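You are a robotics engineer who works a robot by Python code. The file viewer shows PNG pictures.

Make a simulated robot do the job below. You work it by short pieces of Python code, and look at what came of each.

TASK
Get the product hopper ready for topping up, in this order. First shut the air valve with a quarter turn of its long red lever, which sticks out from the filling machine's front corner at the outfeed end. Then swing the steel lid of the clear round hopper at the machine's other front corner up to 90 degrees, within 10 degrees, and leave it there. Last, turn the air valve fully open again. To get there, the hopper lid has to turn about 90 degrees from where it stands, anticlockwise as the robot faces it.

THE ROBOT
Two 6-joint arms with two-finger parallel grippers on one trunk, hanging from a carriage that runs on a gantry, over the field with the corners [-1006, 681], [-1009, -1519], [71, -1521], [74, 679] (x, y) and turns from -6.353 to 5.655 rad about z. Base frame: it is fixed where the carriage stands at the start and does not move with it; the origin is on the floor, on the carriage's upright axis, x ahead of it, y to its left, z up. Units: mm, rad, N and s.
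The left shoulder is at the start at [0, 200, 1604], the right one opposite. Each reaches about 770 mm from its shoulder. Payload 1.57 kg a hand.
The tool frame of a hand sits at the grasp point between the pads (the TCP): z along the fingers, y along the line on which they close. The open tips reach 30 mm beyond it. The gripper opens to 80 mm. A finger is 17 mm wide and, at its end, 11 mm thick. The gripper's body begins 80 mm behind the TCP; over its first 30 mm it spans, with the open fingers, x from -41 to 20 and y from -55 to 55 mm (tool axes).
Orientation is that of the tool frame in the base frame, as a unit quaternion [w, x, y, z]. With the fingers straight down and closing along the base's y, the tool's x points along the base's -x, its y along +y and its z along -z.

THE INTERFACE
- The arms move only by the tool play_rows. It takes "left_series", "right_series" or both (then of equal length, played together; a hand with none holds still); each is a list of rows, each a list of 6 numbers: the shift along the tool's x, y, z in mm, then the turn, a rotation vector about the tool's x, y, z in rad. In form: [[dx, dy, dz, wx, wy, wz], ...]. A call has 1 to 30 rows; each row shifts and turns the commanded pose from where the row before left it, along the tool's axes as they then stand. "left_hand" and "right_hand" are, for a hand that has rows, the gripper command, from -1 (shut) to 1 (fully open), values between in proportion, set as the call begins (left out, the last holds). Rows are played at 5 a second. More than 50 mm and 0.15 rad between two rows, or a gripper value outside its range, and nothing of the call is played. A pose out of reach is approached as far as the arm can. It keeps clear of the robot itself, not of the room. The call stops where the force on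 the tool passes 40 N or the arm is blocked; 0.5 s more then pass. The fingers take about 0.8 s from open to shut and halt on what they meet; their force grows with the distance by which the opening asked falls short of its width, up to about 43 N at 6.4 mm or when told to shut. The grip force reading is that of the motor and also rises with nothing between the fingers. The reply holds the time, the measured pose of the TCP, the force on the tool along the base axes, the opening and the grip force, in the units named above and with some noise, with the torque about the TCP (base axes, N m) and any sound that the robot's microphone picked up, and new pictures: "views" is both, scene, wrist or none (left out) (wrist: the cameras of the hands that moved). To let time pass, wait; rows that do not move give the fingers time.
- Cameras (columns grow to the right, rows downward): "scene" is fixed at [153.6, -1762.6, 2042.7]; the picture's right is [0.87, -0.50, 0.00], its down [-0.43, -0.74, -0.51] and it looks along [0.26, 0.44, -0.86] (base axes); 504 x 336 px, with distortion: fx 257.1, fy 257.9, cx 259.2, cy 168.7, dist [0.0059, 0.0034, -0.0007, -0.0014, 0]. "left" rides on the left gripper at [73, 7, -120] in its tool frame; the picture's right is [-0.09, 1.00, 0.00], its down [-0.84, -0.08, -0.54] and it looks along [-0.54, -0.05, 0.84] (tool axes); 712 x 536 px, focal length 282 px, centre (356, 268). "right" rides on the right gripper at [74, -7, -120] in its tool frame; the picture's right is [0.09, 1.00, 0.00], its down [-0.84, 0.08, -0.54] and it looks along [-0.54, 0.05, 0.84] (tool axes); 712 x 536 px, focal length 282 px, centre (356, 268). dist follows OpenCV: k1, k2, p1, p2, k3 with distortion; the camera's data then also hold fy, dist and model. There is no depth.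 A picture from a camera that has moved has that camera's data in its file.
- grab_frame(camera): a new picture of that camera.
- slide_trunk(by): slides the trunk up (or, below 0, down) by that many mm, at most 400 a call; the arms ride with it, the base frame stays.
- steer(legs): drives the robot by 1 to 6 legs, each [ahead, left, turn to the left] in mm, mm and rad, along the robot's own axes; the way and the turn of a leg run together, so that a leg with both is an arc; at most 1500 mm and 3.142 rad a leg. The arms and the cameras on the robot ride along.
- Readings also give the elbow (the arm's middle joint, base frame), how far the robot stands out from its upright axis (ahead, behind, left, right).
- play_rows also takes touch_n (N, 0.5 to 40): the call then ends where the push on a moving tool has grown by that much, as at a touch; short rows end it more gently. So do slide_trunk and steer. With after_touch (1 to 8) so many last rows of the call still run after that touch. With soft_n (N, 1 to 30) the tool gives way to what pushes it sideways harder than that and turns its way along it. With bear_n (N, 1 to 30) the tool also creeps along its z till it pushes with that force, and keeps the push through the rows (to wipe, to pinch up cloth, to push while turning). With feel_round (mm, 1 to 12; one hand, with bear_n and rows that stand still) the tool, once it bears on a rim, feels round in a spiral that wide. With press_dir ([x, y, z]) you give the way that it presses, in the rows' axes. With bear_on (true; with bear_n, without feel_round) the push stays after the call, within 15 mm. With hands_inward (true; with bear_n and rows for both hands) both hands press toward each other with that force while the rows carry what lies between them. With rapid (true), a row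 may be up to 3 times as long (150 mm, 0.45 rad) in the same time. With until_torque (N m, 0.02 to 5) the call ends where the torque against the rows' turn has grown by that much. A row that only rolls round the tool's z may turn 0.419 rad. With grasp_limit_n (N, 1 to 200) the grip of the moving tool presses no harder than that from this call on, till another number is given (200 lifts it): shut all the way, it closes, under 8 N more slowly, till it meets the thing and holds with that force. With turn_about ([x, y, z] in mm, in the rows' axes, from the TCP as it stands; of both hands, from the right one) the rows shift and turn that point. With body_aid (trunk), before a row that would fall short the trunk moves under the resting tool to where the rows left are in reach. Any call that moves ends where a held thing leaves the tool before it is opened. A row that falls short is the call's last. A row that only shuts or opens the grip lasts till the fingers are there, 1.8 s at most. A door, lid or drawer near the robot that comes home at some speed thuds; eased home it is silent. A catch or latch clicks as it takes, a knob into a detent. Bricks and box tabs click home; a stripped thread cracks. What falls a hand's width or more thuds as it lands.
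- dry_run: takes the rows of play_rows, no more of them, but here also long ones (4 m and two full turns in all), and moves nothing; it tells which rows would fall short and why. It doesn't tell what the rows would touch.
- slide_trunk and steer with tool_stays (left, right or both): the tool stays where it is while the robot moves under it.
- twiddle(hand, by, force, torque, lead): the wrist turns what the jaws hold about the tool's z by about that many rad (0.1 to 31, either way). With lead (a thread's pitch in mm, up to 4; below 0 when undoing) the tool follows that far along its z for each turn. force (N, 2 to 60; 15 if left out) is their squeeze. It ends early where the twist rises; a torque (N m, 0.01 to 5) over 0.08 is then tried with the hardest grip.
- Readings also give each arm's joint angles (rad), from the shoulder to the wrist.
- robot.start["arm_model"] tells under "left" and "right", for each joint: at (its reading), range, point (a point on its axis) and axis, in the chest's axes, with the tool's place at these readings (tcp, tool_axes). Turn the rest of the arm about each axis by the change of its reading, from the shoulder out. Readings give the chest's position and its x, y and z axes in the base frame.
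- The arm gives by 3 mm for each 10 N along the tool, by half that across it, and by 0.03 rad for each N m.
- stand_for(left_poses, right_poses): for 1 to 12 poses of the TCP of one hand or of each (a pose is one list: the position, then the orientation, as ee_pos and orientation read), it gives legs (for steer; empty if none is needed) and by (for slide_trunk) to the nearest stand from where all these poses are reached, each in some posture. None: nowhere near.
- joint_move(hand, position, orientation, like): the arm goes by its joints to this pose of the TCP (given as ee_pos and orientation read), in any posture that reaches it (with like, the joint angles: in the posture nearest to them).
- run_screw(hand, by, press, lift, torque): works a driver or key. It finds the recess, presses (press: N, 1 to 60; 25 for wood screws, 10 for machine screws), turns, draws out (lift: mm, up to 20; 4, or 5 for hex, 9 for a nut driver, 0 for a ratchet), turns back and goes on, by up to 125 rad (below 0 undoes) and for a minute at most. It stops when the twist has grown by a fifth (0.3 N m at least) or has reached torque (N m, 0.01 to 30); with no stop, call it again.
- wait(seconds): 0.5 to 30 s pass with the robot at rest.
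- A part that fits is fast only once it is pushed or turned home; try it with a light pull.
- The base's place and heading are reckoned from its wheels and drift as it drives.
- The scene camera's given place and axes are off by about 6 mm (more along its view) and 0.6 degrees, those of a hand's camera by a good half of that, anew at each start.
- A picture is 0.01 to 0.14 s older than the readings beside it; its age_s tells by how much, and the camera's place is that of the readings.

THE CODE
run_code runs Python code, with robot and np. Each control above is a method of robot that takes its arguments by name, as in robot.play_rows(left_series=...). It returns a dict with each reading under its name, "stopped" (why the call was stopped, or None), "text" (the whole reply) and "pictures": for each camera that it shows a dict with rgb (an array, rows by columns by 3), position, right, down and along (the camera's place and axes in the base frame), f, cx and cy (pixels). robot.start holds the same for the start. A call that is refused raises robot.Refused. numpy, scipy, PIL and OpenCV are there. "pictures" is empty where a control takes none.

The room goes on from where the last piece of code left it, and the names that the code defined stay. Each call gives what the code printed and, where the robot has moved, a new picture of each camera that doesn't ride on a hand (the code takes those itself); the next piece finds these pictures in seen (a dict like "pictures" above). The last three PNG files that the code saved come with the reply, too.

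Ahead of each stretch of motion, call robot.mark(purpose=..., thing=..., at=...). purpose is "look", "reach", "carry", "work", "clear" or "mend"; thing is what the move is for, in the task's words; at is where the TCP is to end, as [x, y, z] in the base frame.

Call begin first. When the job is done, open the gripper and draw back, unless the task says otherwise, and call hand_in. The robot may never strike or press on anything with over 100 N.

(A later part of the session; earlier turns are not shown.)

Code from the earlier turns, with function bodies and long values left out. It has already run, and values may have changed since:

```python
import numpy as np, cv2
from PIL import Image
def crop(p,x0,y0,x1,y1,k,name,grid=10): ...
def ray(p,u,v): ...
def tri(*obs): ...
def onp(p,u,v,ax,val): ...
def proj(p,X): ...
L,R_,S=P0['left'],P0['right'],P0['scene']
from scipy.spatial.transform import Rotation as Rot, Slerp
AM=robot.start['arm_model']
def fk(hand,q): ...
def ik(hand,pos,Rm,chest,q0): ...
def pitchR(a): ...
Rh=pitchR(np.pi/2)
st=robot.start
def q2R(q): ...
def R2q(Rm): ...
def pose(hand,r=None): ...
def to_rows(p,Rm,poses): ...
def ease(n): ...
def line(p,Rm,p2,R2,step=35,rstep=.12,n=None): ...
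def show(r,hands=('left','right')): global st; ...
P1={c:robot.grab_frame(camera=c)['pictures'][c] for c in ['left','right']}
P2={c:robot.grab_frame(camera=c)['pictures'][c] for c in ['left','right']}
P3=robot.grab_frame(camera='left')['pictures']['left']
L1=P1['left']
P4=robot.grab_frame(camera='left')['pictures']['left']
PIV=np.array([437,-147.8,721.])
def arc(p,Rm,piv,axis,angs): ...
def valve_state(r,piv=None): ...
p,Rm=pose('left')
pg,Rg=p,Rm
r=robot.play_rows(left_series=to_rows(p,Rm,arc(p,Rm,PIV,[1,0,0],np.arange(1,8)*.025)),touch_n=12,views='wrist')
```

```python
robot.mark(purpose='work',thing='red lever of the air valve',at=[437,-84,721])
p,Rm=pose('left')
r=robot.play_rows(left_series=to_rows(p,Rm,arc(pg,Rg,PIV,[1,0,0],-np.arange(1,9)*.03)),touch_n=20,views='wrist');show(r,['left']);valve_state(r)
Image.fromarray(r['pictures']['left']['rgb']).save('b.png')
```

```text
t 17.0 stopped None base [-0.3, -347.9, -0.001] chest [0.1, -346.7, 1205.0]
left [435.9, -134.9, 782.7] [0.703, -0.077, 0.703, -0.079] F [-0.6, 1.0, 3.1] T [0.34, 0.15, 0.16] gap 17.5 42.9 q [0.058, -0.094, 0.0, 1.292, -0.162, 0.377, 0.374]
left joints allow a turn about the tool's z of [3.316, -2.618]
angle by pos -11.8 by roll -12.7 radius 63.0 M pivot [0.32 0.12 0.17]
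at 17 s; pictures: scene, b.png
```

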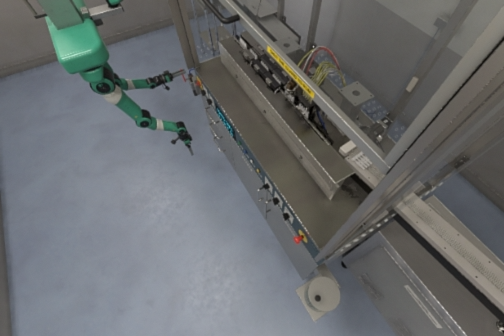

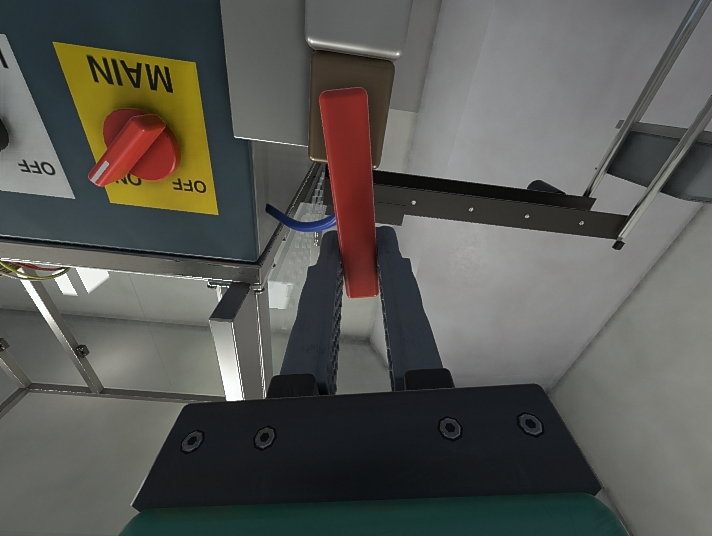

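```python
p,Rm=pose('left')
a0=-0.215
angs=a0+(-1.45-a0)*ease(13)
r=robot.play_rows(left_series=to_rows(p,Rm,arc(pg,Rg,PIV,[1,0,0],angs)));show(r,['left']);valve_state(r)
if r['stopped'] is None and np.linalg.norm(r['left_wrist_force'])<15:
    p,Rm=pose('left')
    r=robot.play_rows(left_series=to_rows(p,Rm,arc(p,Rm,PIV,[1,0,0],-np.arange(1,9)*.028)),touch_n=8);show(r,['left']);valve_state(r)
P5=robot.grab_frame(camera='left')['pictures']['left']
Image.fromarray(P5['rgb']).save('b.png')
```

```text
t 20.3 stopped None base [-0.3, -347.9, -0.001] chest [-0.1, -346.6, 1205.0]
left [436.2, -84.6, 727.6] [0.526, -0.47, 0.528, -0.473] F [1.2, 3.9, 0.0] T [0.38, 0.16, -0.06] gap 17.6 43.1 q [0.29, 0.103, 0.0, 0.757, -0.435, 0.759, 1.784]
left joints allow a turn about the tool's z of [4.712, -1.222]
angle by pos -84.0 by roll -83.6 radius 63.5 M pivot [ 0.35  0.17 -0.14]
t 22.2 stopped stopped in row 7 (left hand): the force on the tool changed by as much as was asked; the commanded pose now lies on the row's line, as far along as the tool got base [-0.3, -347.9, -0.001] chest [-0.1, -346.8, 1204.9]
left [437.0, -84.2, 718.8] [-0.497, 0.501, -0.499, 0.503] F [-1.6, 1.4, 0.1] T [0.14, -0.33, 0.05] gap 17.4 43.1 q [0.291, 0.15, 0.0, 0.635, -0.405, 0.829, 1.862]
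left joints allow a turn about the tool's z of [4.887, -1.047]
stopped in row 7 (left hand) the force on the tool changed by as much as was asked; the commanded pose now lies on the row's line, as far along as the tool got
angle by pos -92.0 by roll -90.5 radius 63.6 M pivot [ 0.15 -0.33  0.15]
at 22 s; pictures: scene, b.png
```

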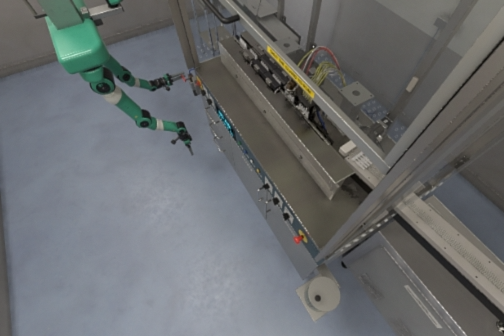

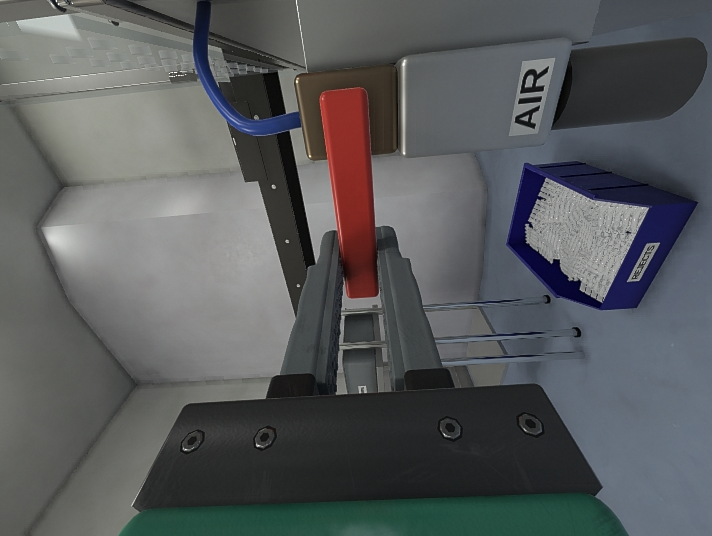

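```python
p_shut,R_shut=pose('left')
def Rz(a): return Rot.from_rotvec([0,0,a]).as_matrix()
def ikw(hand,pos,Rm,base,cz,q0):
    Q=Rz(base[2]);return ik(hand,Q.T@(np.array(pos)-[base[0],base[1],cz]),Q.T@Rm,np.zeros(3),q0)
def lidpath(K,H,p0,p1,n=4,back=15,amax=np.pi/2):
    out=[]
    for t in np.linspace(0,1,n):
        k=H+Rot.from_rotvec([0,amax*t,0]).apply(K-H);Rm=pitchR(np.radians(p0+(p1-p0)*t))
        out.append((k-back*Rm[:,2],Rm))
    return out
K=np.array([412,-1811,825.]);H=np.array([525,-1811,800.])
for hd in (0,.3,.5):
  for cz in (1350,1420):
    for p0,p1 in ((60,5),(45,0)):
        q=[.5,-.3,0,1.2,0,.3,0];print(hd,cz,p0,p1)
        for pp,RR in lidpath(K,H,p0,p1)[::-1]:
            q,e=ikw('right',pp,RR,(68,-1516,hd),cz,q if pp[2]<920 else [.5,.9,0,.3,0,-.8,-.3]);print('   ',pp.round(),q,e)
```

```text
0 1350 60 5
    [  549. -1811.   928.] [ 0.2   1.1   0.    0.03  0.02 -0.96 -0.21] 52.6
    [  484. -1811.   924.] [ 0.3   1.05  0.    0.03  0.18 -0.96 -0.42] 106.9
    [  430. -1811.   889.] [ 0.76  0.68  0.    0.03  1.33 -0.96 -1.91] 140.5
    [  399. -1811.   832.] [ 0.69  0.35  0.    0.03  2.25 -0.96 -2.81] 79.5
0 1350 45 0
    [  550. -1811.   928.] [ 0.2   1.1   0.    0.03 -0.   -0.96 -0.2 ] 59.8
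    [  486. -1811.   925.] [ 0.26  1.05  0.    0.03  0.09 -0.96 -0.31] 95.6
    [  432. -1811.   891.] [ 0.48  0.93  0.    0.03  0.47 -0.96 -0.83] 134.6
    [  401. -1811.   836.] [ 0.8   0.44  0.    0.03  1.81 -0.91 -2.48] 109.7
0 1420 60 5
    [  549. -1811.   928.] [ 0.2   1.03  0.    0.03  0.02 -0.96 -0.21] 4.4
    [  484. -1811.   924.] [ 0.31  0.94  0.    0.03  0.22 -0.84 -0.47] 76.3
    [  430. -1811.   889.] [ 0.65  0.52  0.    0.03  1.73 -0.7  -2.25] 96.2
    [  399. -1811.   832.] [ 0.67  0.3   0.    0.03  2.3  -0.89 -2.85] 27.5
0 1420 45 0
    [  550. -1811.   928.] [ 0.2   1.03  0.    0.03 -0.   -0.96 -0.2 ] 20.9
    [  486. -1811.   925.] [ 0.27  0.98  0.    0.03  0.1  -0.96 -0.33] 57.8
    [  432. -1811.   891.] [ 0.49  0.76  0.    0.03  0.67 -0.68 -1.06] 99.5
    [  401. -1811.   836.] [ 0.64  0.38  0.    0.03  2.08 -0.68 -2.62] 59.9
0.3 1350 60 5
    [  549. -1811.   928.] [ 0.55  1.05  0.    0.03  0.03 -0.96 -0.27] 90.5
    [  484. -1811.   924.] [ 0.7   0.99  0.    0.03  0.26 -0.96 -0.58] 144.8
    [  430. -1811.   889.] [ 1.2   0.54  0.    0.03  1.49 -0.96 -2.22] 158.0
    [  399. -1811.   832.] [ 1.23 -0.38  0.    1.6   1.17 -0.86 -1.59] 0.0
0.3 1350 45 0
    [  550. -1811.   928.] [ 0.54  1.04  0.    0.03 -0.   -0.96 -0.24] 92.4
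    [  486. -1811.   925.] [ 0.64  0.99  0.    0.03  0.12 -0.96 -0.41] 135.0
    [  432. -1811.   891.] [ 0.98  0.81  0.    0.03  0.7  -0.96 -1.24] 162.8
    [  401. -1811.   836.] [ 1.29  0.37  0.    0.03  1.72 -0.96 -2.58] 120.7
0.3 1420 60 5
    [  549. -1811.   928.] [ 0.55  0.98  0.    0.03  0.03 -0.96 -0.27] 40.1
    [  484. -1811.   924.] [ 0.73  0.91  0.    0.03  0.31 -0.95 -0.66] 108.0
    [  430. -1811.   889.] [ 1.23  0.42  0.    0.03  1.64 -0.93 -2.43] 109.1
    [  399. -1811.   832.] [ 1.24  0.25  0.    0.03  2.04 -0.96 -2.85] 38.3
0.3 1420 45 0
    [  550. -1811.   928.] [ 0.54  0.97  0.    0.03 -0.   -0.96 -0.24] 39.8
    [  486. -1811.   925.] [ 0.65  0.92  0.    0.03  0.14 -0.96 -0.44] 91.8
    [  432. -1811.   891.] [ 1.06  0.66  0.    0.03  0.92 -0.84 -1.55] 122.2
    [  401. -1811.   836.] [ 1.27  0.31  0.    0.03  1.82 -0.87 -2.67] 69.5
0.5 1350 60 5
    [  549. -1811.   928.] [ 0.81  1.01  0.    0.03  0.03 -0.96 -0.33] 112.1
    [  484. -1811.   924.] [ 1.02  0.94  0.    0.03  0.34 -0.96 -0.76] 163.8
    [  430. -1811.   889.] [ 1.52  0.5   0.    0.03  1.46 -0.96 -2.3 ] 165.7
    [  399. -1811.   832.] [ 1.56  0.29  0.    0.03  1.89 -0.96 -2.79] 111.6
0.5 1350 45 0
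    [  550. -1811.   928.] [ 0.8   1.01  0.    0.03 -0.   -0.96 -0.3 ] 112.6
    [  486. -1811.   925.] [ 0.93  0.95  0.    0.03  0.16 -0.96 -0.53] 155.3
    [  432. -1811.   891.] [ 1.36  0.72  0.    0.03  0.84 -0.96 -1.54] 173.6
    [  401. -1811.   836.] [ 1.65  0.36  0.    0.03  1.59 -0.96 -2.58] 126.1
0.5 1420 60 5
    [  549. -1811.   928.] [ 0.82  0.94  0.    0.03  0.03 -0.96 -0.34] 61.2
    [  484. -1811.   924.] [ 1.07  0.86  0.    0.03  0.41 -0.96 -0.88] 122.6
    [  430. -1811.   889.] [ 1.58  0.4   0.    0.03  1.53 -0.96 -2.46] 111.7
    [  399. -1811.   832.] [ 1.65  0.25  0.    0.03  1.83 -0.96 -2.83] 48.3
0.5 1420 45 0
    [  550. -1811.   928.] [ 0.8   0.94  0.    0.03 -0.   -0.96 -0.3 ] 59.0
    [  486. -1811.   925.] [ 0.95  0.88  0.    0.03  0.18 -0.96 -0.57] 109.5
    [  432. -1811.   891.] [ 1.47  0.6   0.    0.03  0.98 -0.95 -1.81] 127.7
    [  401. -1811.   836.] [ 1.73  0.3   0.    0.03  1.57 -0.96 -2.66] 70.2
at 22 s; pictures: none, as the robot has not moved
```

```python
_,_,pts=fk('right',np.zeros(7));sh=pts[1];el=pts[3]-sh;wr=pts[5]-pts[3]
tcp0,R0,_=fk('right',np.zeros(7));LT=np.linalg.norm(tcp0-pts[5])
l1,l2=np.linalg.norm(el),np.linalg.norm(wr);o1=np.arctan2(el[0],-el[2]);o2=np.arctan2(wr[0],-wr[2])
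print(l1,l2,o1,o2,LT)
def aik(pos,Rm,base,cz):
    Q=Rz(base[2]);w=Q.T@(pos-LT*Rm[:,2]-[base[0],base[1],cz])-sh
    j1=-np.arctan2(w[1],w[0]);h=np.hypot(w[0],w[1]);D=np.hypot(h,w[2])
    if D>=l1+l2: return None
    g=np.arctan2(h,-w[2]);a=np.arccos((l1*l1+D*D-l2*l2)/(2*l1*D));b=np.arccos((l2*l2+D*D-l1*l1)/(2*l2*D))
    j2=g-a-o1;fp=g+b-o2;j4=fp-j2
    z=Rz(-j1).T@Q.T@Rm[:,2];f=np.array([np.sin(fp),0,-np.cos(fp)]);u=np.array([np.cos(fp),0,np.sin(fp)])
    return np.array([j1,j2,j4,np.arctan2(z[1],-z@u),-np.arccos(z@f),l1+l2-D])
def search(K,H,pp,bases,czs=range(1200,1640,10),back=15,amax=np.pi/2):
    for p0,p1 in pp:
        path=lidpath(K,H,p0,p1,7,back,amax)
        for b in bases:
            best=None
            for cz in czs:
                qs=[aik(a,Rr,b,cz) for a,Rr in path]
                if any(q is None for q in qs): continue
                qs=np.array(qs);m=min((qs[:,4]+.96).min(),(qs[:,2]-.45).min())
                if best is None or m>best[0]: best=(m,cz,qs)
            if best: print(p0,p1,b,round(best[0],2),best[1],best[2][0].round(2),best[2][-1].round(2))
search(K,H,[(70,10),(60,5),(45,5),(45,0),(25,5),(0,0)],[(68,-1516,h) for h in (0,.3,.5,.8)])
```

```text
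304.7492411803515 237.40718216883943 0.11000014609565781 -0.14123256368658876 225.00002152930244
70 10 (68, -1516, 0) -0.37 1420 [ 0.68  0.03  0.58  2.17 -0.79  7.16] [ 0.21  0.7   0.75  0.04 -1.28 16.57]
70 10 (68, -1516, 0.3) -0.5 1430 [ 1.35 -0.01  0.54  1.84 -1.01  5.63] [ 5.700e-01  4.400e-01  1.190e+00  5.000e-02 -1.460e+00  5.732e+01]
70 10 (68, -1516, 0.5) -0.57 1430 [ 1.88 -0.    0.53  1.55 -1.18  5.2 ] [ 8.300e-01  3.200e-01  1.370e+00  6.000e-02 -1.530e+00  8.184e+01]
70 10 (68, -1516, 0.8) -0.67 1420 [ 2.53  0.06  0.54  1.24 -1.37  5.49] [ 1.2800e+00  2.2000e-01  1.5700e+00  8.0000e-02 -1.6300e+00  1.1104e+02]
60 5 (68, -1516, 0) -0.44 1420 [ 0.61 -0.11  1.02  1.65 -0.52 38.9 ] [ 0.2   0.91  0.33  0.02 -1.15  0.42]
60 5 (68, -1516, 0.3) -0.35 1470 [ 1.23  0.07  0.39  1.9  -0.83  1.36] [ 0.55  0.57  0.79  0.02 -1.28 19.06]
60 5 (68, -1516, 0.5) -0.44 1470 [ 1.75  0.05  0.43  1.59 -0.96  2.14] [ 8.200e-01  4.200e-01  1.060e+00  3.000e-02 -1.400e+00  4.322e+01]
60 5 (68, -1516, 0.8) -0.56 1460 [ 2.42  0.08  0.5   1.23 -1.16  4.02] [ 1.260e+00  2.900e-01  1.310e+00  4.000e-02 -1.520e+00  7.292e+01]
45 5 (68, -1516, 0) -0.46 1420 [ 0.5  -0.13  1.31  0.68 -0.57 72.74] [ 0.2   0.91  0.33  0.02 -1.15  0.42]
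45 5 (68, -1516, 0.3) -0.23 1500 [ 1.040e+00 -1.000e-02  7.000e-01  1.470e+00 -5.000e-01  1.348e+01] [ 0.55  0.73  0.32  0.03 -0.97  0.3 ]
45 5 (68, -1516, 0.5) -0.25 1510 [ 1.49  0.02  0.58  1.44 -0.64  7.3 ] [ 0.82  0.49  0.75  0.03 -1.16 16.83]
45 5 (68, -1516, 0.8) -0.32 1510 [ 2.17  0.1   0.46  1.22 -0.83  2.89] [ 1.26  0.34  1.02  0.04 -1.28 38.69]
45 0 (68, -1516, 0) -0.66 1380 [  0.5   -0.19   1.55   0.54  -0.72 108.65] [ 0.2   0.98  0.37  0.   -1.34  0.9 ]
45 0 (68, -1516, 0.3) -0.42 1470 [ 1.04 -0.14  1.05  1.11 -0.56 42.07] [ 0.54  0.73  0.48  0.   -1.21  3.35]
45 0 (68, -1516, 0.5) -0.3 1510 [ 1.49  0.02  0.58  1.44 -0.64  7.3 ] [ 0.8   0.65  0.45  0.   -1.1   2.67]
45 0 (68, -1516, 0.8) -0.36 1510 [ 2.17  0.1   0.46  1.22 -0.83  2.89] [ 1.23  0.42  0.88  0.   -1.3  25.86]
25 5 (68, -1516, 0) -0.52 1420 [ 3.700e-01  1.000e-02  1.390e+00  1.900e-01 -9.900e-01  8.342e+01] [ 0.2   0.91  0.33  0.02 -1.15  0.42]
25 5 (68, -1516, 0.3) -0.27 1500 [ 8.200e-01 -1.000e-02  1.010e+00  3.500e-01 -6.500e-01  3.829e+01] [ 0.55  0.73  0.32  0.03 -0.97  0.3 ]
25 5 (68, -1516, 0.5) -0.18 1530 [ 1.18  0.03  0.79  0.55 -0.54 19.11] [ 0.82  0.59  0.46  0.03 -0.97  3.  ]
25 5 (68, -1516, 0.8) -0.14 1550 [ 1.8   0.16  0.43  0.85 -0.5   2.03] [ 1.26  0.45  0.63  0.05 -1.    9.51]
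0 0 (68, -1516, 0) -0.8 1380 [ 0.27  0.3   1.26  0.   -1.56 66.07] [ 0.2   0.98  0.37  0.   -1.34  0.9 ]
0 0 (68, -1516, 0.3) -0.53 1470 [ 0.65  0.21  0.99  0.   -1.2  36.05] [ 0.54  0.73  0.48  0.   -1.21  3.35]
0 0 (68, -1516, 0.5) -0.4 1510 [ 0.95  0.21  0.78  0.   -0.99 18.67] [ 0.8   0.65  0.45  0.   -1.1   2.67]
0 0 (68, -1516, 0.8) -0.3 1540 [ 1.46  0.28  0.48  0.   -0.76  3.39] [ 1.23  0.54  0.52  0.   -1.06  4.68]
at 22 s; pictures: none, as the robot has not moved
```

```python
np.set_printoptions(suppress=True,linewidth=150)
def Ry(a): return Rot.from_rotvec([0,a,0]).as_matrix()
RG=np.array(AM['right']['range'])
def aik2(pos,Rm,base,cz,br=1):
    Q=Rz(base[2]);w=Q.T@(pos-LT*Rm[:,2]-[base[0],base[1],cz])-sh
    j1=-np.arctan2(w[1],w[0]);h=np.hypot(w[0],w[1]);D=np.hypot(h,w[2])
    if D>=l1+l2: return None
    g=np.arctan2(h,-w[2]);a=np.arccos((l1*l1+D*D-l2*l2)/(2*l1*D));b=np.arccos((l2*l2+D*D-l1*l1)/(2*l2*D))
    j2=g-a-o1;fp=g+b-o2;j4=fp-j2
    M=(Rz(-j1)@Ry(-fp)).T@Q.T@Rm@R0.T   # = Rz(-j5) Ry(-j6) Rz(-j7)
    A,B,C=Rot.from_matrix(M).as_euler('ZYZ')
    if br>0: A,B,C=A+np.pi,-B,C+np.pi
    wrap=lambda x:(x+np.pi)%(2*np.pi)-np.pi
    return np.array([j1,j2,0,j4,wrap(-A),-B,wrap(-C)])
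qq=[.4,.2,0,1.,1.2,.9,-.7];pp,RR,_=fk('right',qq);print(aik2(pp,RR,(0,0,0),0).round(2))
def margin(q):
    lo=RG[:,0].copy();lo[3]=.35;m=np.minimum(q-lo,RG[:,1]-q);m[2]=9;return m.min()
def gripR(phi,eps,up=True):
    Rm=Rz(np.radians(phi))@pitchR(np.radians(90-eps))
    return Rm@Rz(np.pi) if up else Rm
def lidpath2(K,H,phi,e0,e1,ts,up=True,back=15,amax=np.pi/2,phi1=None):
    out=[];phi1=phi if phi1 is None else phi1
    for t in ts:
        Q=Ry(amax*t);Rm=Q@gripR(phi+(phi1-phi)*t,e0+(e1-e0)*t,up);out.append((H+Q@(K-H)-back*Rm[:,2],Rm))
    return out
for e0,e1 in((10,10),(20,5),(35,0)):
  for phi in (10,20,30):
    path=lidpath2(K,H,phi,e0,e1,np.linspace(0,1,7));path=[(path[0][0]-60*path[0][1][:,2],path[0][1])]+path
    res=[]
    for bx in (0,35,68):
      for hd in (0,.15,.3,.45):
        for cz in range(1100,1500,25):
            qs=[aik2(a,Rr,(bx,-1516,hd),cz) for a,Rr in path]
            if any(q is None for q in qs): continue
            if np.abs(np.diff(qs,axis=0)).max()>2: continue
            res.append((min(map(margin,qs)),bx,hd,cz,qs[1].round(2),qs[-1].round(2)))
    if res: b=max(res,key=lambda x:x[0]);print(e0,e1,phi,round(b[0],2),*b[1:])
```

```text
[ 0.4  0.2  0.   1.   1.2  0.9 -0.7]
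10 10 10 -0.15 68 0.15 1275 [ 1.19 -0.28  0.    1.52 -1.63  1.18 -1.86] [ 0.42  1.02  0.    0.7  -3.02  1.93 -0.26]
10 10 20 -0.02 68 0.3 1325 [ 1.54 -0.06  0.    1.07 -1.73  1.5  -2.13] [ 0.68  0.96  0.    0.58 -2.88  1.82 -0.38]
10 10 30 -0.14 68 0.3 1275 [ 1.52 -0.03  0.    1.29 -1.79  1.68 -1.91] [ 0.75  1.06  0.    0.48 -2.74  1.92 -0.43]
20 5 10 -0.12 68 0.15 1275 [ 1.13 -0.32  0.    1.73 -1.88  1.13 -1.58] [ 0.44  0.9   0.    0.96 -2.99  1.99 -0.24]
20 5 20 0.02 35 0.3 1300 [ 1.34 -0.14  0.    1.47 -1.88  1.32 -1.74] [ 0.67  1.03  0.    0.53 -2.85  1.77 -0.36]
20 5 30 0.03 68 0.3 1325 [ 1.48 -0.02  0.    1.23 -1.94  1.57 -1.95] [ 0.77  0.96  0.    0.51 -2.71  1.78 -0.47]
35 0 10 -0.1 68 0.15 1275 [ 0.98 -0.3   0.    1.96 -2.29  1.17 -1.15] [ 0.45  0.81  0.    1.15 -2.96  2.01 -0.23]
35 0 20 0.05 68 0.15 1325 [ 1.06 -0.18  0.    1.64 -2.18  1.25 -1.48] [ 0.53  0.85  0.    0.82 -2.81  1.79 -0.33]
35 0 30 0.12 68 0.3 1350 [ 1.36 -0.08  0.    1.43 -2.17  1.45 -1.75] [ 0.79  0.83  0.    0.66 -2.68  1.74 -0.46]
at 22 s; pictures: none, as the robot has not moved
```

```python
pl,Rl=pose('left');pr,Rr=pose('right')
n=12
lrows=to_rows(pl,Rl,line(pl,Rl,pl+[-95,0,0],Rl,n=n))
rrows=to_rows(pr,Rr,line(pr,Rr,[295,-347-285,730],pitchR(np.radians(60)),n=n))
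d=robot.dry_run(left_series=lrows,right_series=rrows);print(d['text'])
if 'every row is in reach' in d['text']:
    robot.mark(purpose='clear',thing='red lever of the air valve',at=[float(v) for v in pl+[-95,0,0]])
    r=robot.play_rows(left_series=[[0]*6],left_hand=0.2);show(r,['left'])
    P6=robot.grab_frame(camera='left')['pictures']['left']
    r=robot.play_rows(left_series=lrows,right_series=rrows);show(r)
    P7=robot.grab_frame(camera='left')['pictures']['left'];st7=r
    Image.fromarray(P7['rgb']).save('b.png')
    for u,v in [(321,93),(366,88),(347,298),(378,296)]: print(onp(P6,u,v,0,441))
    Image.fromarray(P6['rgb']).save('a.png')
```

```text
right hand would fall short: row 1, 2 (row 1: joint 5 at its end (1 is at the shoulder); short by 7.0 mm and 0.017 rad; another posture of the arm reaches the last pose; with body_aid the robot looks for a place from which the rows are in reach)
at 22 s; pictures: scene
```

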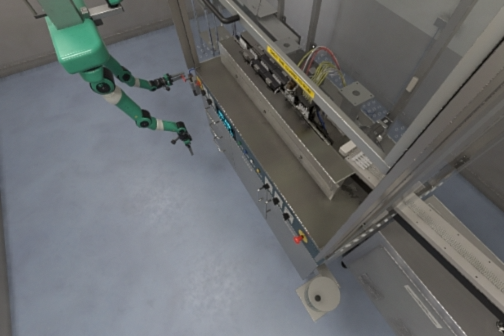

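```python
def jpath(hand,q1,n,r=None,end=None):
    r=r or st;q0=np.array(r[hand+'_joint angles']);c=np.array(r['chest position']);Q=np.array(r['chest axes']).T
    out=[]
    for t in ease(n):
        p,Rm,_=fk(hand,q0+(np.array(q1)-q0)*t);out.append((c+Q@p,Rot.from_matrix(Q@Rm).as_matrix()))
    if end is not None: out[-1]=end
    return out
tgt=(np.array([295,-347-285,730.]),pitchR(np.radians(60)))
q1=aik2(*tgt,(0,-347,0),1205,br=-1);print(q1)
rrows=to_rows(pr,Rr,jpath('right',q1,n,end=tgt))
d=robot.dry_run(left_series=lrows,right_series=rrows);print(d['text'])
if 'every row is in reach' in d['text']:
    robot.mark(purpose='clear',thing='red lever of the air valve',at=[float(v) for v in pl+[-95,0,0]])
    r=robot.play_rows(left_series=[[0]*6],left_hand=0.2);show(r,['left'])
    P6=robot.grab_frame(camera='left')['pictures']['left']
    r=robot.play_rows(left_series=lrows,right_series=rrows);show(r)
    P7=robot.grab_frame(camera='left')['pictures']['left'];st7=r
    Image.fromarray(P7['rgb']).save('b.png')
    for u,v in [(321,93),(366,88),(347,298),(378,296)]: print(onp(P6,u,v,0,441))
    Image.fromarray(P6['rgb']).save('a.png')
```

```text
[ 0.70609985 -0.42486823  0.          1.82552591  0.97463897 -0.74646402 -1.22785723]
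every row is in reach
t 22.9 stopped None base [-0.3, -347.9, -0.001] chest [-1.4, -348.2, 1204.3]
left [438.0, -86.7, 720.2] [-0.497, 0.501, -0.499, 0.503] F [0.3, 0.4, -0.1] T [0.03, 0.01, 0.0] gap 47.1 0.1 q [0.288, 0.15, 0.0, 0.635, -0.401, 0.827, 1.859]
left_mean force [0.07, 0.94, 0.91]
right_mean force [0.16, -0.19, -0.06]
left joints allow a turn about the tool's z of [4.887, -1.047]
t 25.9 stopped None base [-0.3, -347.9, -0.001] chest [-1.3, -348.2, 1204.3]
left [342.3, -84.6, 719.6] [-0.498, 0.5, -0.499, 0.503] F [-1.0, 0.1, 0.1] T [0.02, 0.0, -0.02] gap 47.1 0.0 q [0.494, -0.18, 0.0, 1.03, -0.688, 0.852, 2.075]
right [294.3, -631.9, 731.4] [0.499, 0.0, 0.867, -0.002] F [0.2, -0.7, 0.3] T [0.03, 0.02, 0.03] gap 80.1 0.1 q [0.707, -0.433, 0.0, 1.843, 0.96, -0.75, -1.215]
left joints allow a turn about the tool's z of [5.061, -0.873]
right joints allow a turn about the tool's z of [4.189, -1.745]
[ 441. -158.  727.]
[ 441.  -158.2  710.1]
[441.  -59.5 727.1]
[441.  -59.5 709.7]
at 26 s; pictures: scene, b.png, a.png
```

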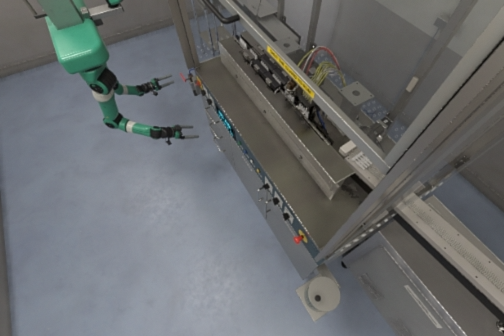

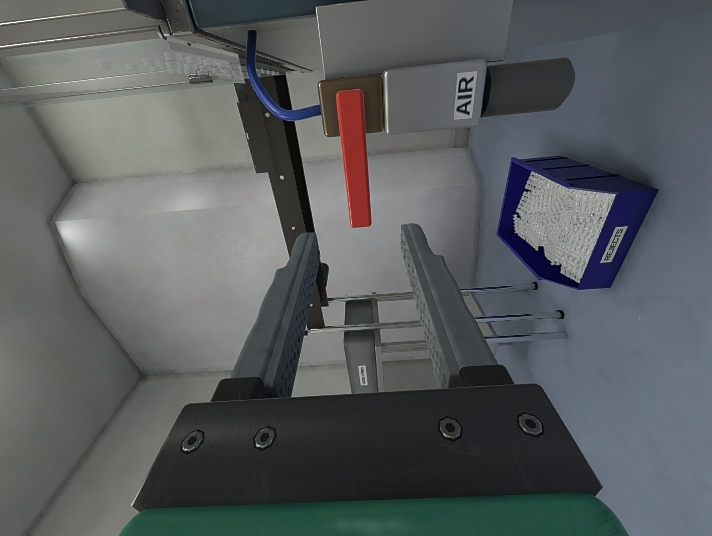

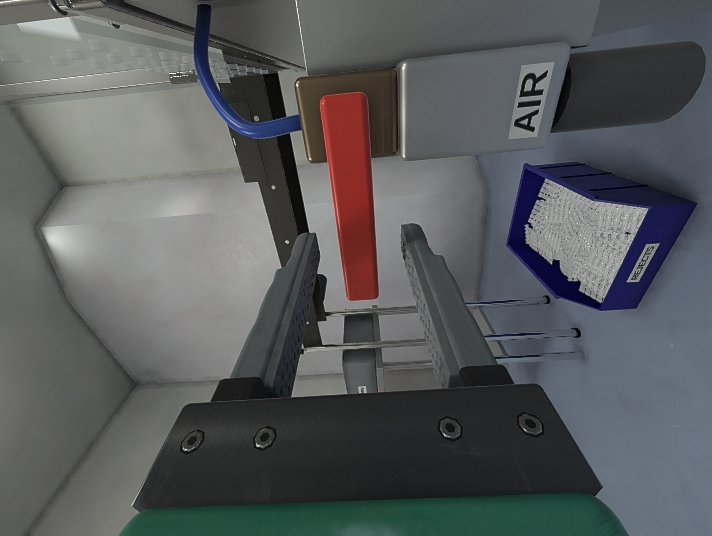

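```python
robot.mark(purpose='reach',thing='hopper lid',at=[400,-1811,830])
r=robot.steer(legs=[[-30,-1164,0]]);show(r)
Q1={c:robot.grab_frame(camera=c)['pictures'][c] for c in ['left','right','scene']}
Image.fromarray(Q1['right']['rgb']).resize((1424,1072),Image.BICUBIC).save('a.png')
Image.fromarray(Q1['scene']['rgb']).resize((1512,1008),Image.BICUBIC).save('b.png')
print({k:v for k,v in Q1['right'].items() if k!='rgb'})
```

```text
t 31.9 stopped None base [-37.7, -1506.1, -0.012] chest [-36.8, -1509.3, 1204.0]
left [307.9, -1252.8, 720.0] [-0.495, 0.498, -0.502, 0.505] F [-0.1, -0.1, -0.6] T [0.0, -0.02, 0.02] gap 47.1 0.0 q [0.496, -0.18, 0.0, 1.028, -0.689, 0.853, 2.075]
right [252.1, -1797.2, 732.0] [0.499, 0.005, 0.867, -0.005] F [-0.9, -0.3, -0.1] T [-0.02, -0.01, -0.04] gap 80.1 0.0 q [0.707, -0.433, 0.0, 1.841, 0.962, -0.75, -1.216]
{'position': array([  111.3, -1802.2,   727.4]), 'right': array([-0.0348,  0.9961, -0.0817]), 'down': array([-0.0477,  0.08  ,  0.9957]), 'along': array([0.9983, 0.0385, 0.0446]), 'f': 282.5, 'cx': 356.0, 'cy': 268.0, 'age_s': 0.022}
at 32 s; pictures: scene, a.png, b.png
```

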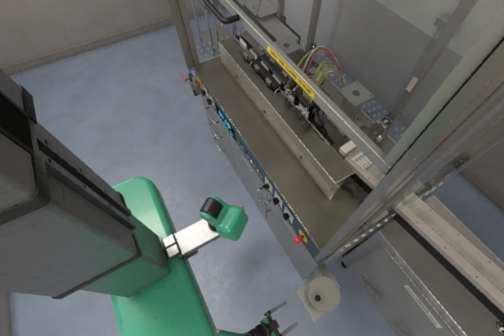

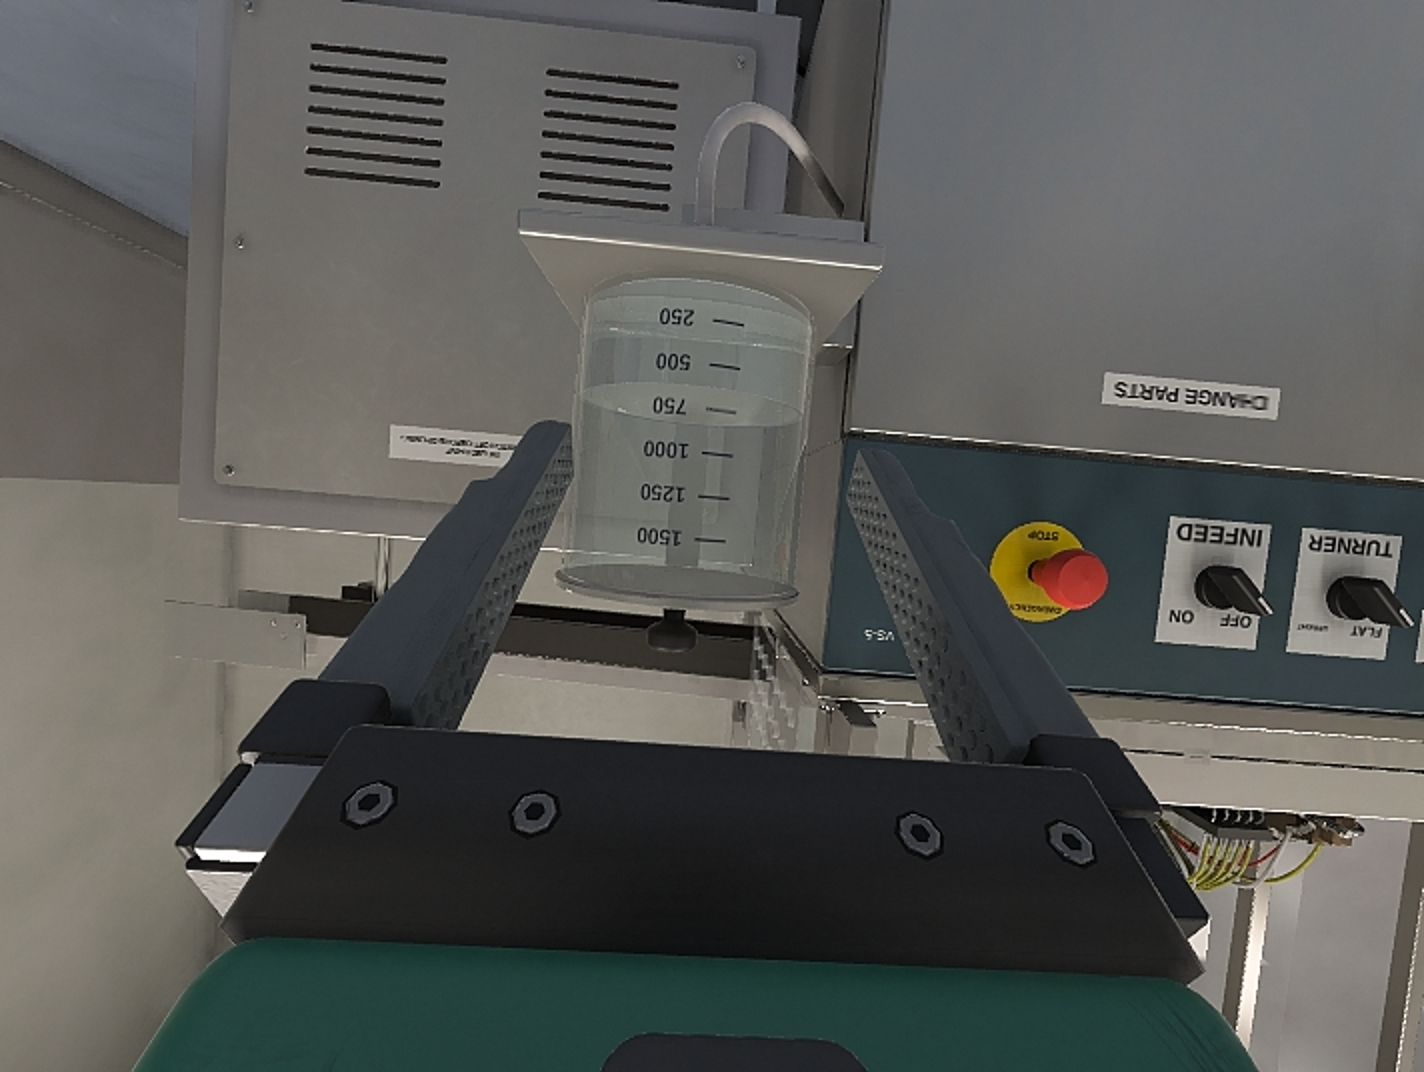

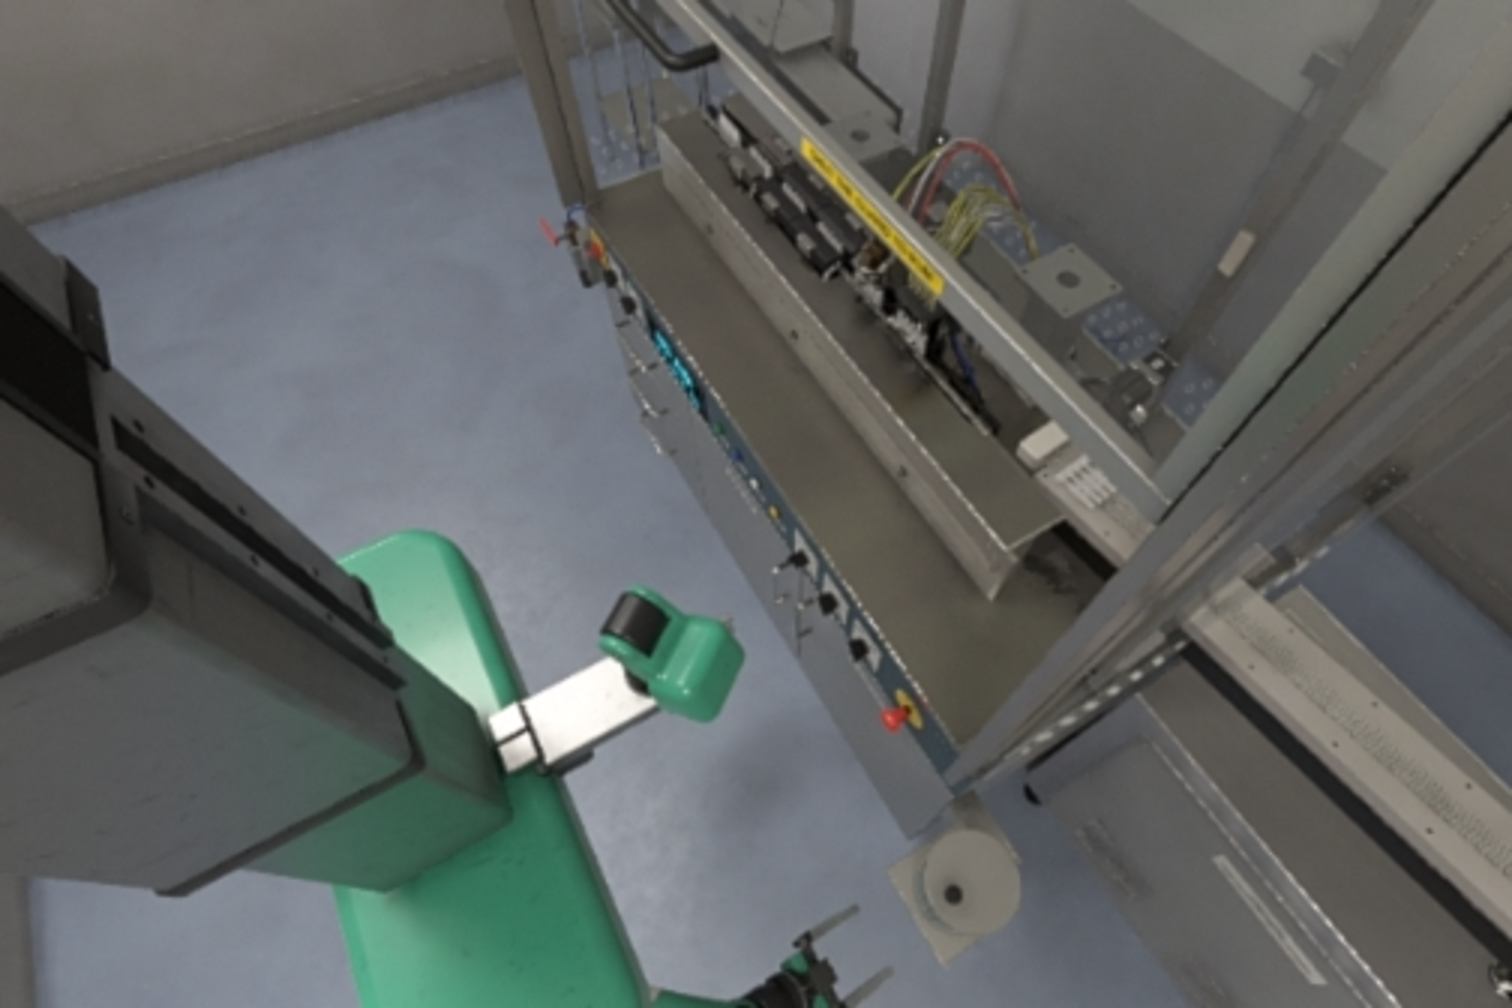

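```python
A=Q1['right']
crop(A,270,255,410,340,9,'a.png')
print('knob',tri((A,336,319),(S,317.3,297.7)))
print('lid',tri((A,338.3,293.5),(S,323.7,293.5)))
print('plate',tri((A,259,115),(S,314,321.5)),tri((A,441,134),(S,295,290)))
print('estop',tri((A,538,290),(S,297.5,239)))
pr,Rr=pose('right')
print('tips in scene',proj(S,pr+Rr@[0,45,30]),proj(S,pr+Rr@[0,-45,30]),'seen',(858/3,908/3),(892/3,971/3))
```

```text
knob (array([  416.9, -1809.6,   798.4]), [2.0, 2.0])
lid (array([  456.4, -1810.6,   775.9]), [2.7, 2.7])
plate (array([  382.9, -1893.3,   605.1]), [0.2, 0.2]) (array([  378.4, -1728.8,   608.8]), [5.7, 5.7])
estop (array([  492.9, -1543.9,   754.5]), [9.1, 9.1])
tips in scene [281.67203612 303.63428786] [292.43086734 323.79111901] seen (286.0, 302.6666666666667) (297.3333333333333, 323.6666666666667)
at 32 s; pictures: a.png
```

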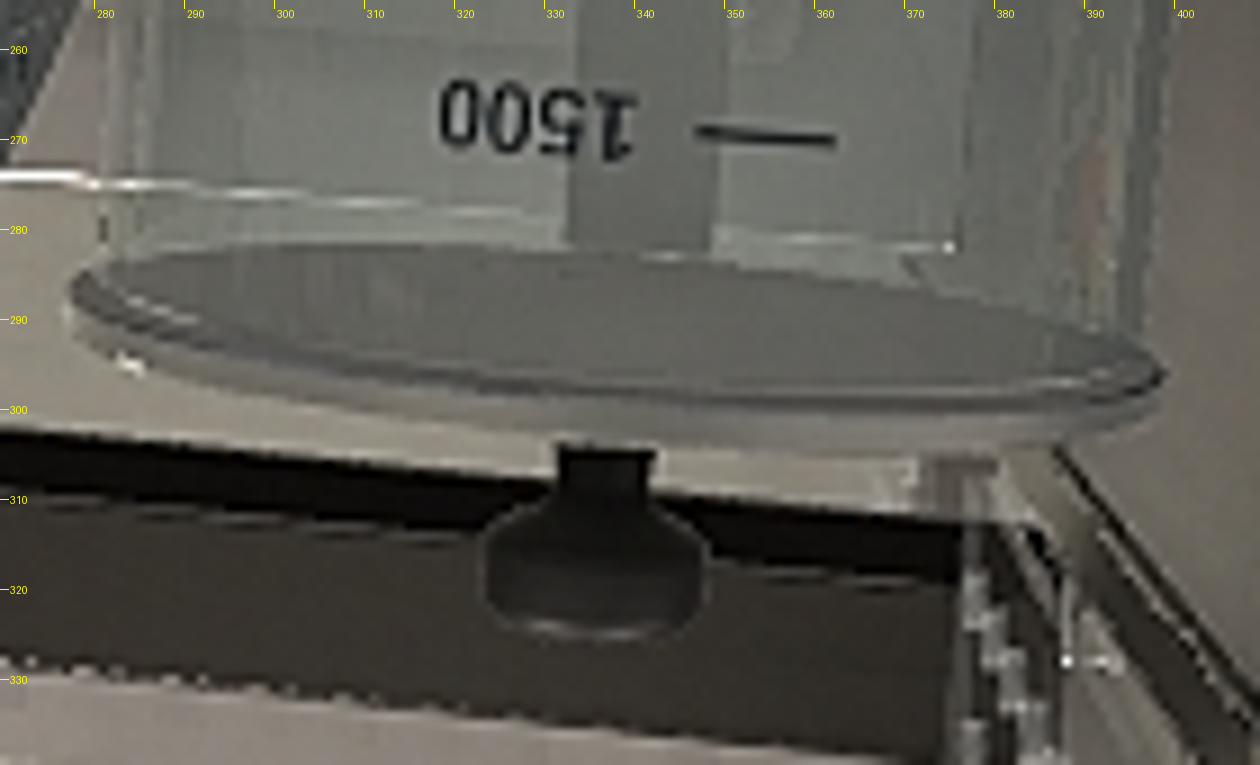

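```python
K=np.array([402,-1810,795.]);H=np.array([513,-1810,770.])
def search2(K,H,combos,br,up,bxs=(35,70),hds=np.arange(0,1.25,.1),czs=range(1100,1640,10),back=15,by=-1517,pre=45):
  for e0,e1,phi in combos:
    path=lidpath2(K,H,phi,e0,e1,np.linspace(0,1,9),up=up,back=back);path=[(path[0][0]-pre*path[0][1][:,2],path[0][1])]+path
    res=[]
    for bx in bxs:
      for hd in hds:
        for cz in czs:
            qs=[]
            for a,Rr in path[::-1]:
                q=aik2(a,Rr,(bx,by,hd),cz,br)
                if q is None: break
                qs.append(q)
            else:
                qs=qs[::-1]
                if np.abs(np.diff(qs,axis=0)).max()>2: continue
                res.append((min(map(margin,qs)),bx,round(hd,2),cz,np.array(qs)))
    if res:
        b=max(res,key=lambda x:x[0]);print(e0,e1,phi,round(b[0],2),*b[1:4],b[4][1].round(2),b[4][-1].round(2),b[4][:,5].round(2))
search2(K,H,[(e0,-12,phi) for e0 in (35,45,55,65) for phi in (0,-12)],-1,False,czs=range(1400,1600,10))
print()
search2(K,H,[(15,10,20),(25,0,25),(35,0,25),(35,-5,30)],1,True,bxs=(0,35,70),hds=(0,.15,.3),czs=range(1150,1400,25))
```

```text
35 -12 0 -0.17 70 0.0 1440 [ 0.6   0.04  0.    0.62  1.94 -0.52 -2.37] [ 0.22  0.69  0.    0.52  0.05 -1.01 -0.24] [-0.6  -0.52 -0.43 -0.53 -0.7  -0.87 -1.01 -1.1  -1.13 -1.01]
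35 -12 -12 -0.09 70 0.0 1450 [ 0.36  0.07  0.    0.49  2.83 -0.42 -2.95] [ 0.11  0.71  0.    0.42 -0.23 -0.9  -0.01] [-0.22 -0.42 -0.05 -0.3  -0.55 -0.75 -0.91 -1.02 -1.05 -0.9 ]
45 -12 0 -0.08 70 0.1 1470 [ 0.69  0.06  0.    0.61  1.63 -0.4  -2.07] [ 0.33  0.7   0.    0.37  0.06 -0.86 -0.27] [-0.54 -0.4  -0.44 -0.57 -0.72 -0.86 -0.97 -1.04 -1.04 -0.86]
45 -12 -12 -0.03 70 0.3 1490 [ 0.86  0.05  0.    0.42  2.41 -0.37 -2.7 ] [ 0.45  0.43  0.    0.76 -0.21 -0.96 -0.07] [-0.32 -0.37 -0.16 -0.33 -0.53 -0.7  -0.84 -0.94 -0.99 -0.96]
55 -12 0 -0.03 35 0.5 1500 [ 1.22  0.13  0.    0.48  1.28 -0.41 -1.88] [ 0.82  0.55  0.    0.51  0.09 -0.86 -0.37] [-0.64 -0.41 -0.52 -0.64 -0.76 -0.87 -0.95 -0.99 -0.98 -0.86]
55 -12 -12 0.03 35 0.7 1510 [ 1.52  0.1   0.    0.42  1.57 -0.34 -2.1 ] [ 0.97  0.35  0.    0.79 -0.18 -0.9  -0.2 ] [-0.54 -0.34 -0.37 -0.48 -0.6  -0.72 -0.83 -0.9  -0.93 -0.9 ]
65 -12 0 0.01 70 0.4 1520 [ 1.02  0.19  0.    0.38  0.9  -0.32 -1.45] [ 0.71  0.53  0.    0.45  0.09 -0.78 -0.37] [-0.66 -0.32 -0.53 -0.67 -0.78 -0.87 -0.93 -0.95 -0.92 -0.78]
65 -12 -12 0.07 35 0.7 1520 [ 1.41  0.15  0.    0.45  0.78 -0.29 -1.22] [ 0.97  0.39  0.    0.67 -0.19 -0.82 -0.18] [-0.62 -0.29 -0.47 -0.59 -0.7  -0.79 -0.86 -0.89 -0.89 -0.82]

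15 10 20 -0.02 70 0.15 1275 [ 1.27 -0.16  0.    1.37 -1.78  1.39 -1.9 ] [ 0.5   1.05  0.    0.45 -2.88  1.79 -0.36] [1.61 1.39 1.38 1.45 1.6  1.77 1.93 2.02 2.02 1.79]
25 0 25 0.12 35 0.3 1300 [ 1.35 -0.08  0.    1.37 -1.97  1.38 -1.8 ] [ 0.73  0.87  0.    0.71 -2.74  1.75 -0.39] [1.57 1.38 1.43 1.51 1.62 1.73 1.82 1.88 1.87 1.75]
35 0 25 0.12 70 0.15 1325 [ 1.11 -0.12  0.    1.45 -2.15  1.3  -1.67] [ 0.57  0.84  0.    0.66 -2.74  1.68 -0.41] [1.5  1.3  1.39 1.5  1.62 1.72 1.8  1.83 1.81 1.68]
35 -5 30 0.22 35 0.3 1325 [ 1.27 -0.03  0.    1.36 -2.16  1.37 -1.73] [ 0.78  0.84  0.    0.62 -2.64  1.63 -0.47] [1.56 1.37 1.46 1.56 1.65 1.72 1.77 1.79 1.76 1.63]
at 32 s; pictures: none, as the robot has not moved
```

```python
def pitch_of(th,p0,dl=11):
    a=90+dl-th;k=5.
    return -k*np.log(np.exp(-p0/k)+np.exp(-a/k))
def lidpose(K,H,th,p0,back=18,dl=11):
    Rm=pitchR(np.radians(pitch_of(th,p0,dl)))
    return H+Ry(np.radians(th))@(K-H)-back*Rm[:,2],Rm
for p0 in (30,35,40,45):
  path=[lidpose(K,H,th,p0) for th in np.linspace(0,90,10)];path=[(path[0][0]-50*path[0][1][:,2],path[0][1])]+path
  for bx,hd in ((70,0),(70,.2),(70,.35),(70,.5),(70,.7)):
    res=[]
    for cz in range(1380,1600,5):
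        qs=[aik2(a,Rr,(bx,-1517,hd),cz,-1) for a,Rr in path]
        if any(q is None for q in qs): continue
        res.append((min(map(margin,qs)),cz,np.array(qs)))
    if res:
        b=max(res,key=lambda x:x[0]);print(p0,hd,round(b[0],2),b[1],b[2][1].round(2),b[2][-1].round(2),b[2][:,5].round(2))
```

```text
30 0 -0.12 1445 [ 0.42  0.01  0.    1.09  0.35 -0.64 -0.65] [ 0.22  0.76  0.    0.38  0.05 -0.95 -0.24] [-0.86 -0.64 -0.73 -0.81 -0.87 -0.92 -0.95 -0.97 -1.01 -1.08 -0.95]
30 0.2 0.02 1490 [ 0.72  0.04  0.    0.79  0.62 -0.44 -1.03] [ 0.45  0.66  0.    0.37  0.06 -0.84 -0.29] [-0.7  -0.44 -0.54 -0.63 -0.69 -0.75 -0.78 -0.81 -0.86 -0.94 -0.84]
30 0.35 0.07 1510 [ 0.99  0.08  0.    0.59  0.93 -0.38 -1.47] [ 0.64  0.53  0.    0.52  0.07 -0.87 -0.33] [-0.67 -0.38 -0.49 -0.57 -0.64 -0.68 -0.72 -0.75 -0.8  -0.89 -0.87]
30 0.5 0.04 1520 [ 1.3   0.12  0.    0.42  1.17 -0.4  -1.87] [ 0.85  0.42  0.    0.68  0.08 -0.92 -0.39] [-0.71 -0.4  -0.51 -0.59 -0.64 -0.69 -0.72 -0.74 -0.79 -0.88 -0.92]
30 0.7 -0.05 1520 [ 1.74  0.11  0.    0.45  1.06 -0.52 -1.97] [ 1.15  0.3   0.    0.88  0.1  -1.01 -0.49] [-0.84 -0.52 -0.63 -0.7  -0.75 -0.78 -0.8  -0.81 -0.84 -0.93 -1.01]
35 0 -0.12 1445 [ 0.45 -0.02  0.    1.06  0.51 -0.54 -0.83] [ 0.22  0.75  0.    0.39  0.05 -0.96 -0.24] [-0.75 -0.54 -0.62 -0.7  -0.76 -0.81 -0.84 -0.88 -0.97 -1.08 -0.96]
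35 0.2 0.02 1490 [ 0.77  0.04  0.    0.71  0.98 -0.38 -1.43] [ 0.45  0.65  0.    0.38  0.06 -0.85 -0.29] [-0.62 -0.38 -0.46 -0.54 -0.59 -0.64 -0.68 -0.72 -0.81 -0.94 -0.85]
35 0.35 0.03 1505 [ 1.05  0.07  0.    0.55  1.26 -0.4  -1.85] [ 0.64  0.5   0.    0.61  0.07 -0.93 -0.33] [-0.65 -0.4  -0.47 -0.53 -0.58 -0.62 -0.65 -0.69 -0.78 -0.91 -0.93]
35 0.5 -0.04 1510 [ 1.38  0.07  0.    0.5   1.28 -0.48 -2.03] [ 0.85  0.38  0.    0.8   0.08 -1.   -0.38] [-0.75 -0.48 -0.55 -0.6  -0.64 -0.67 -0.69 -0.71 -0.79 -0.93 -1.  ]
35 0.7 -0.16 1505 [ 1.84  0.03  0.    0.61  1.06 -0.64 -2.02] [ 1.15  0.26  0.    1.01  0.09 -1.1  -0.48] [-0.93 -0.64 -0.72 -0.76 -0.79 -0.8  -0.81 -0.82 -0.88 -1.   -1.1 ]
40 0 -0.12 1445 [ 0.49 -0.03  0.    1.    0.77 -0.45 -1.1 ] [ 0.22  0.75  0.    0.39  0.05 -0.96 -0.24] [-0.65 -0.45 -0.52 -0.59 -0.65 -0.69 -0.73 -0.81 -0.95 -1.08 -0.96]
40 0.2 0.03 1490 [ 0.82  0.07  0.    0.56  1.48 -0.38 -1.98] [ 0.45  0.65  0.    0.38  0.06 -0.85 -0.29] [-0.59 -0.38 -0.42 -0.47 -0.51 -0.55 -0.58 -0.64 -0.79 -0.93 -0.85]
40 0.35 -0.01 1500 [ 1.13  0.1   0.    0.42  1.61 -0.47 -2.26] [ 0.64  0.47  0.    0.68  0.07 -0.97 -0.32] [-0.68 -0.47 -0.49 -0.52 -0.55 -0.57 -0.59 -0.64 -0.78 -0.94 -0.97]
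40 0.5 -0.1 1500 [ 1.47  0.05  0.    0.5   1.4  -0.57 -2.21] [ 0.85  0.35  0.    0.9   0.07 -1.06 -0.38] [-0.82 -0.57 -0.61 -0.64 -0.65 -0.66 -0.67 -0.7  -0.82 -0.98 -1.06]
40 0.7 -0.3 1475 [ 1.95 -0.09  0.    0.89  0.99 -0.82 -1.96] [ 1.15  0.21  0.    1.21  0.09 -1.26 -0.47] [-1.09 -0.82 -0.86 -0.89 -0.9  -0.9  -0.89 -0.9  -0.99 -1.14 -1.26]
45 0 -0.11 1445 [ 0.53 -0.03  0.    0.92  1.14 -0.4  -1.5 ] [ 0.22  0.75  0.    0.39  0.05 -0.96 -0.24] [-0.59 -0.4  -0.45 -0.5  -0.54 -0.58 -0.63 -0.76 -0.94 -1.07 -0.96]
45 0.2 -0.0 1485 [ 0.88  0.12  0.    0.39  1.86 -0.48 -2.42] [ 0.45  0.6   0.    0.51  0.06 -0.93 -0.28] [-0.62 -0.48 -0.45 -0.46 -0.48 -0.49 -0.52 -0.62 -0.81 -0.96 -0.93]
45 0.35 -0.09 1490 [ 1.21  0.11  0.    0.35  1.76 -0.57 -2.48] [ 0.64  0.44  0.    0.79  0.06 -1.05 -0.32] [-0.76 -0.57 -0.56 -0.56 -0.56 -0.56 -0.57 -0.65 -0.82 -0.99 -1.05]
45 0.5 -0.16 1490 [ 1.57  0.07  0.    0.43  1.52 -0.67 -2.41] [ 0.85  0.33  0.    0.98  0.07 -1.12 -0.37] [-0.92 -0.67 -0.69 -0.7  -0.69 -0.68 -0.67 -0.71 -0.86 -1.03 -1.12]
45 0.7 -0.43 1450 [ 2.05 -0.15  0.    1.01  1.01 -0.95 -2.01] [ 1.15  0.19  0.    1.35  0.08 -1.37 -0.46] [-1.23 -0.95 -0.99 -1.   -0.99 -0.97 -0.95 -0.96 -1.08 -1.24 -1.37]
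at 32 s; pictures: none, as the robot has not moved
```

```python
robot.mark(purpose='reach',thing='hopper lid',at=[393,-1810,811])
r=robot.slide_trunk(by=298);show(r)
Q2={c:robot.grab_frame(camera=c)['pictures'][c] for c in ['left','right','scene']}
B=Q2['right'];print({k:v for k,v in B.items() if k!='rgb'})
Image.fromarray(B['rgb']).rotate(180).resize((1424,1072),Image.BICUBIC).save('a.png')
crop(B,280,0,440,130,8,'b.png')
```

```text
t 36.0 stopped None base [-37.7, -1506.4, -0.012] chest [-38.7, -1510.4, 1503.1]
left [307.8, -1253.1, 1017.9] [-0.495, 0.497, -0.502, 0.506] F [0.1, 0.0, 0.4] T [0.0, -0.01, 0.0] gap 47.1 0.0 q [0.494, -0.176, 0.0, 1.018, -0.684, 0.857, 2.068]
right [251.6, -1798.3, 1028.1] [0.499, 0.005, 0.867, -0.005] F [1.0, -0.3, 0.8] T [0.0, -0.02, -0.01] gap 80.1 0.2 q [0.705, -0.431, 0.0, 1.833, 0.967, -0.747, -1.223]
{'position': array([  111.9, -1804. ,  1024.4]), 'right': array([-0.031 ,  0.9962, -0.0816]), 'down': array([-0.0464,  0.0801,  0.9957]), 'along': array([0.9985, 0.0347, 0.0437]), 'f': 282.5, 'cx': 356.0, 'cy': 268.0, 'age_s': 0.024}
at 36 s; pictures: scene, a.png, b.png
```

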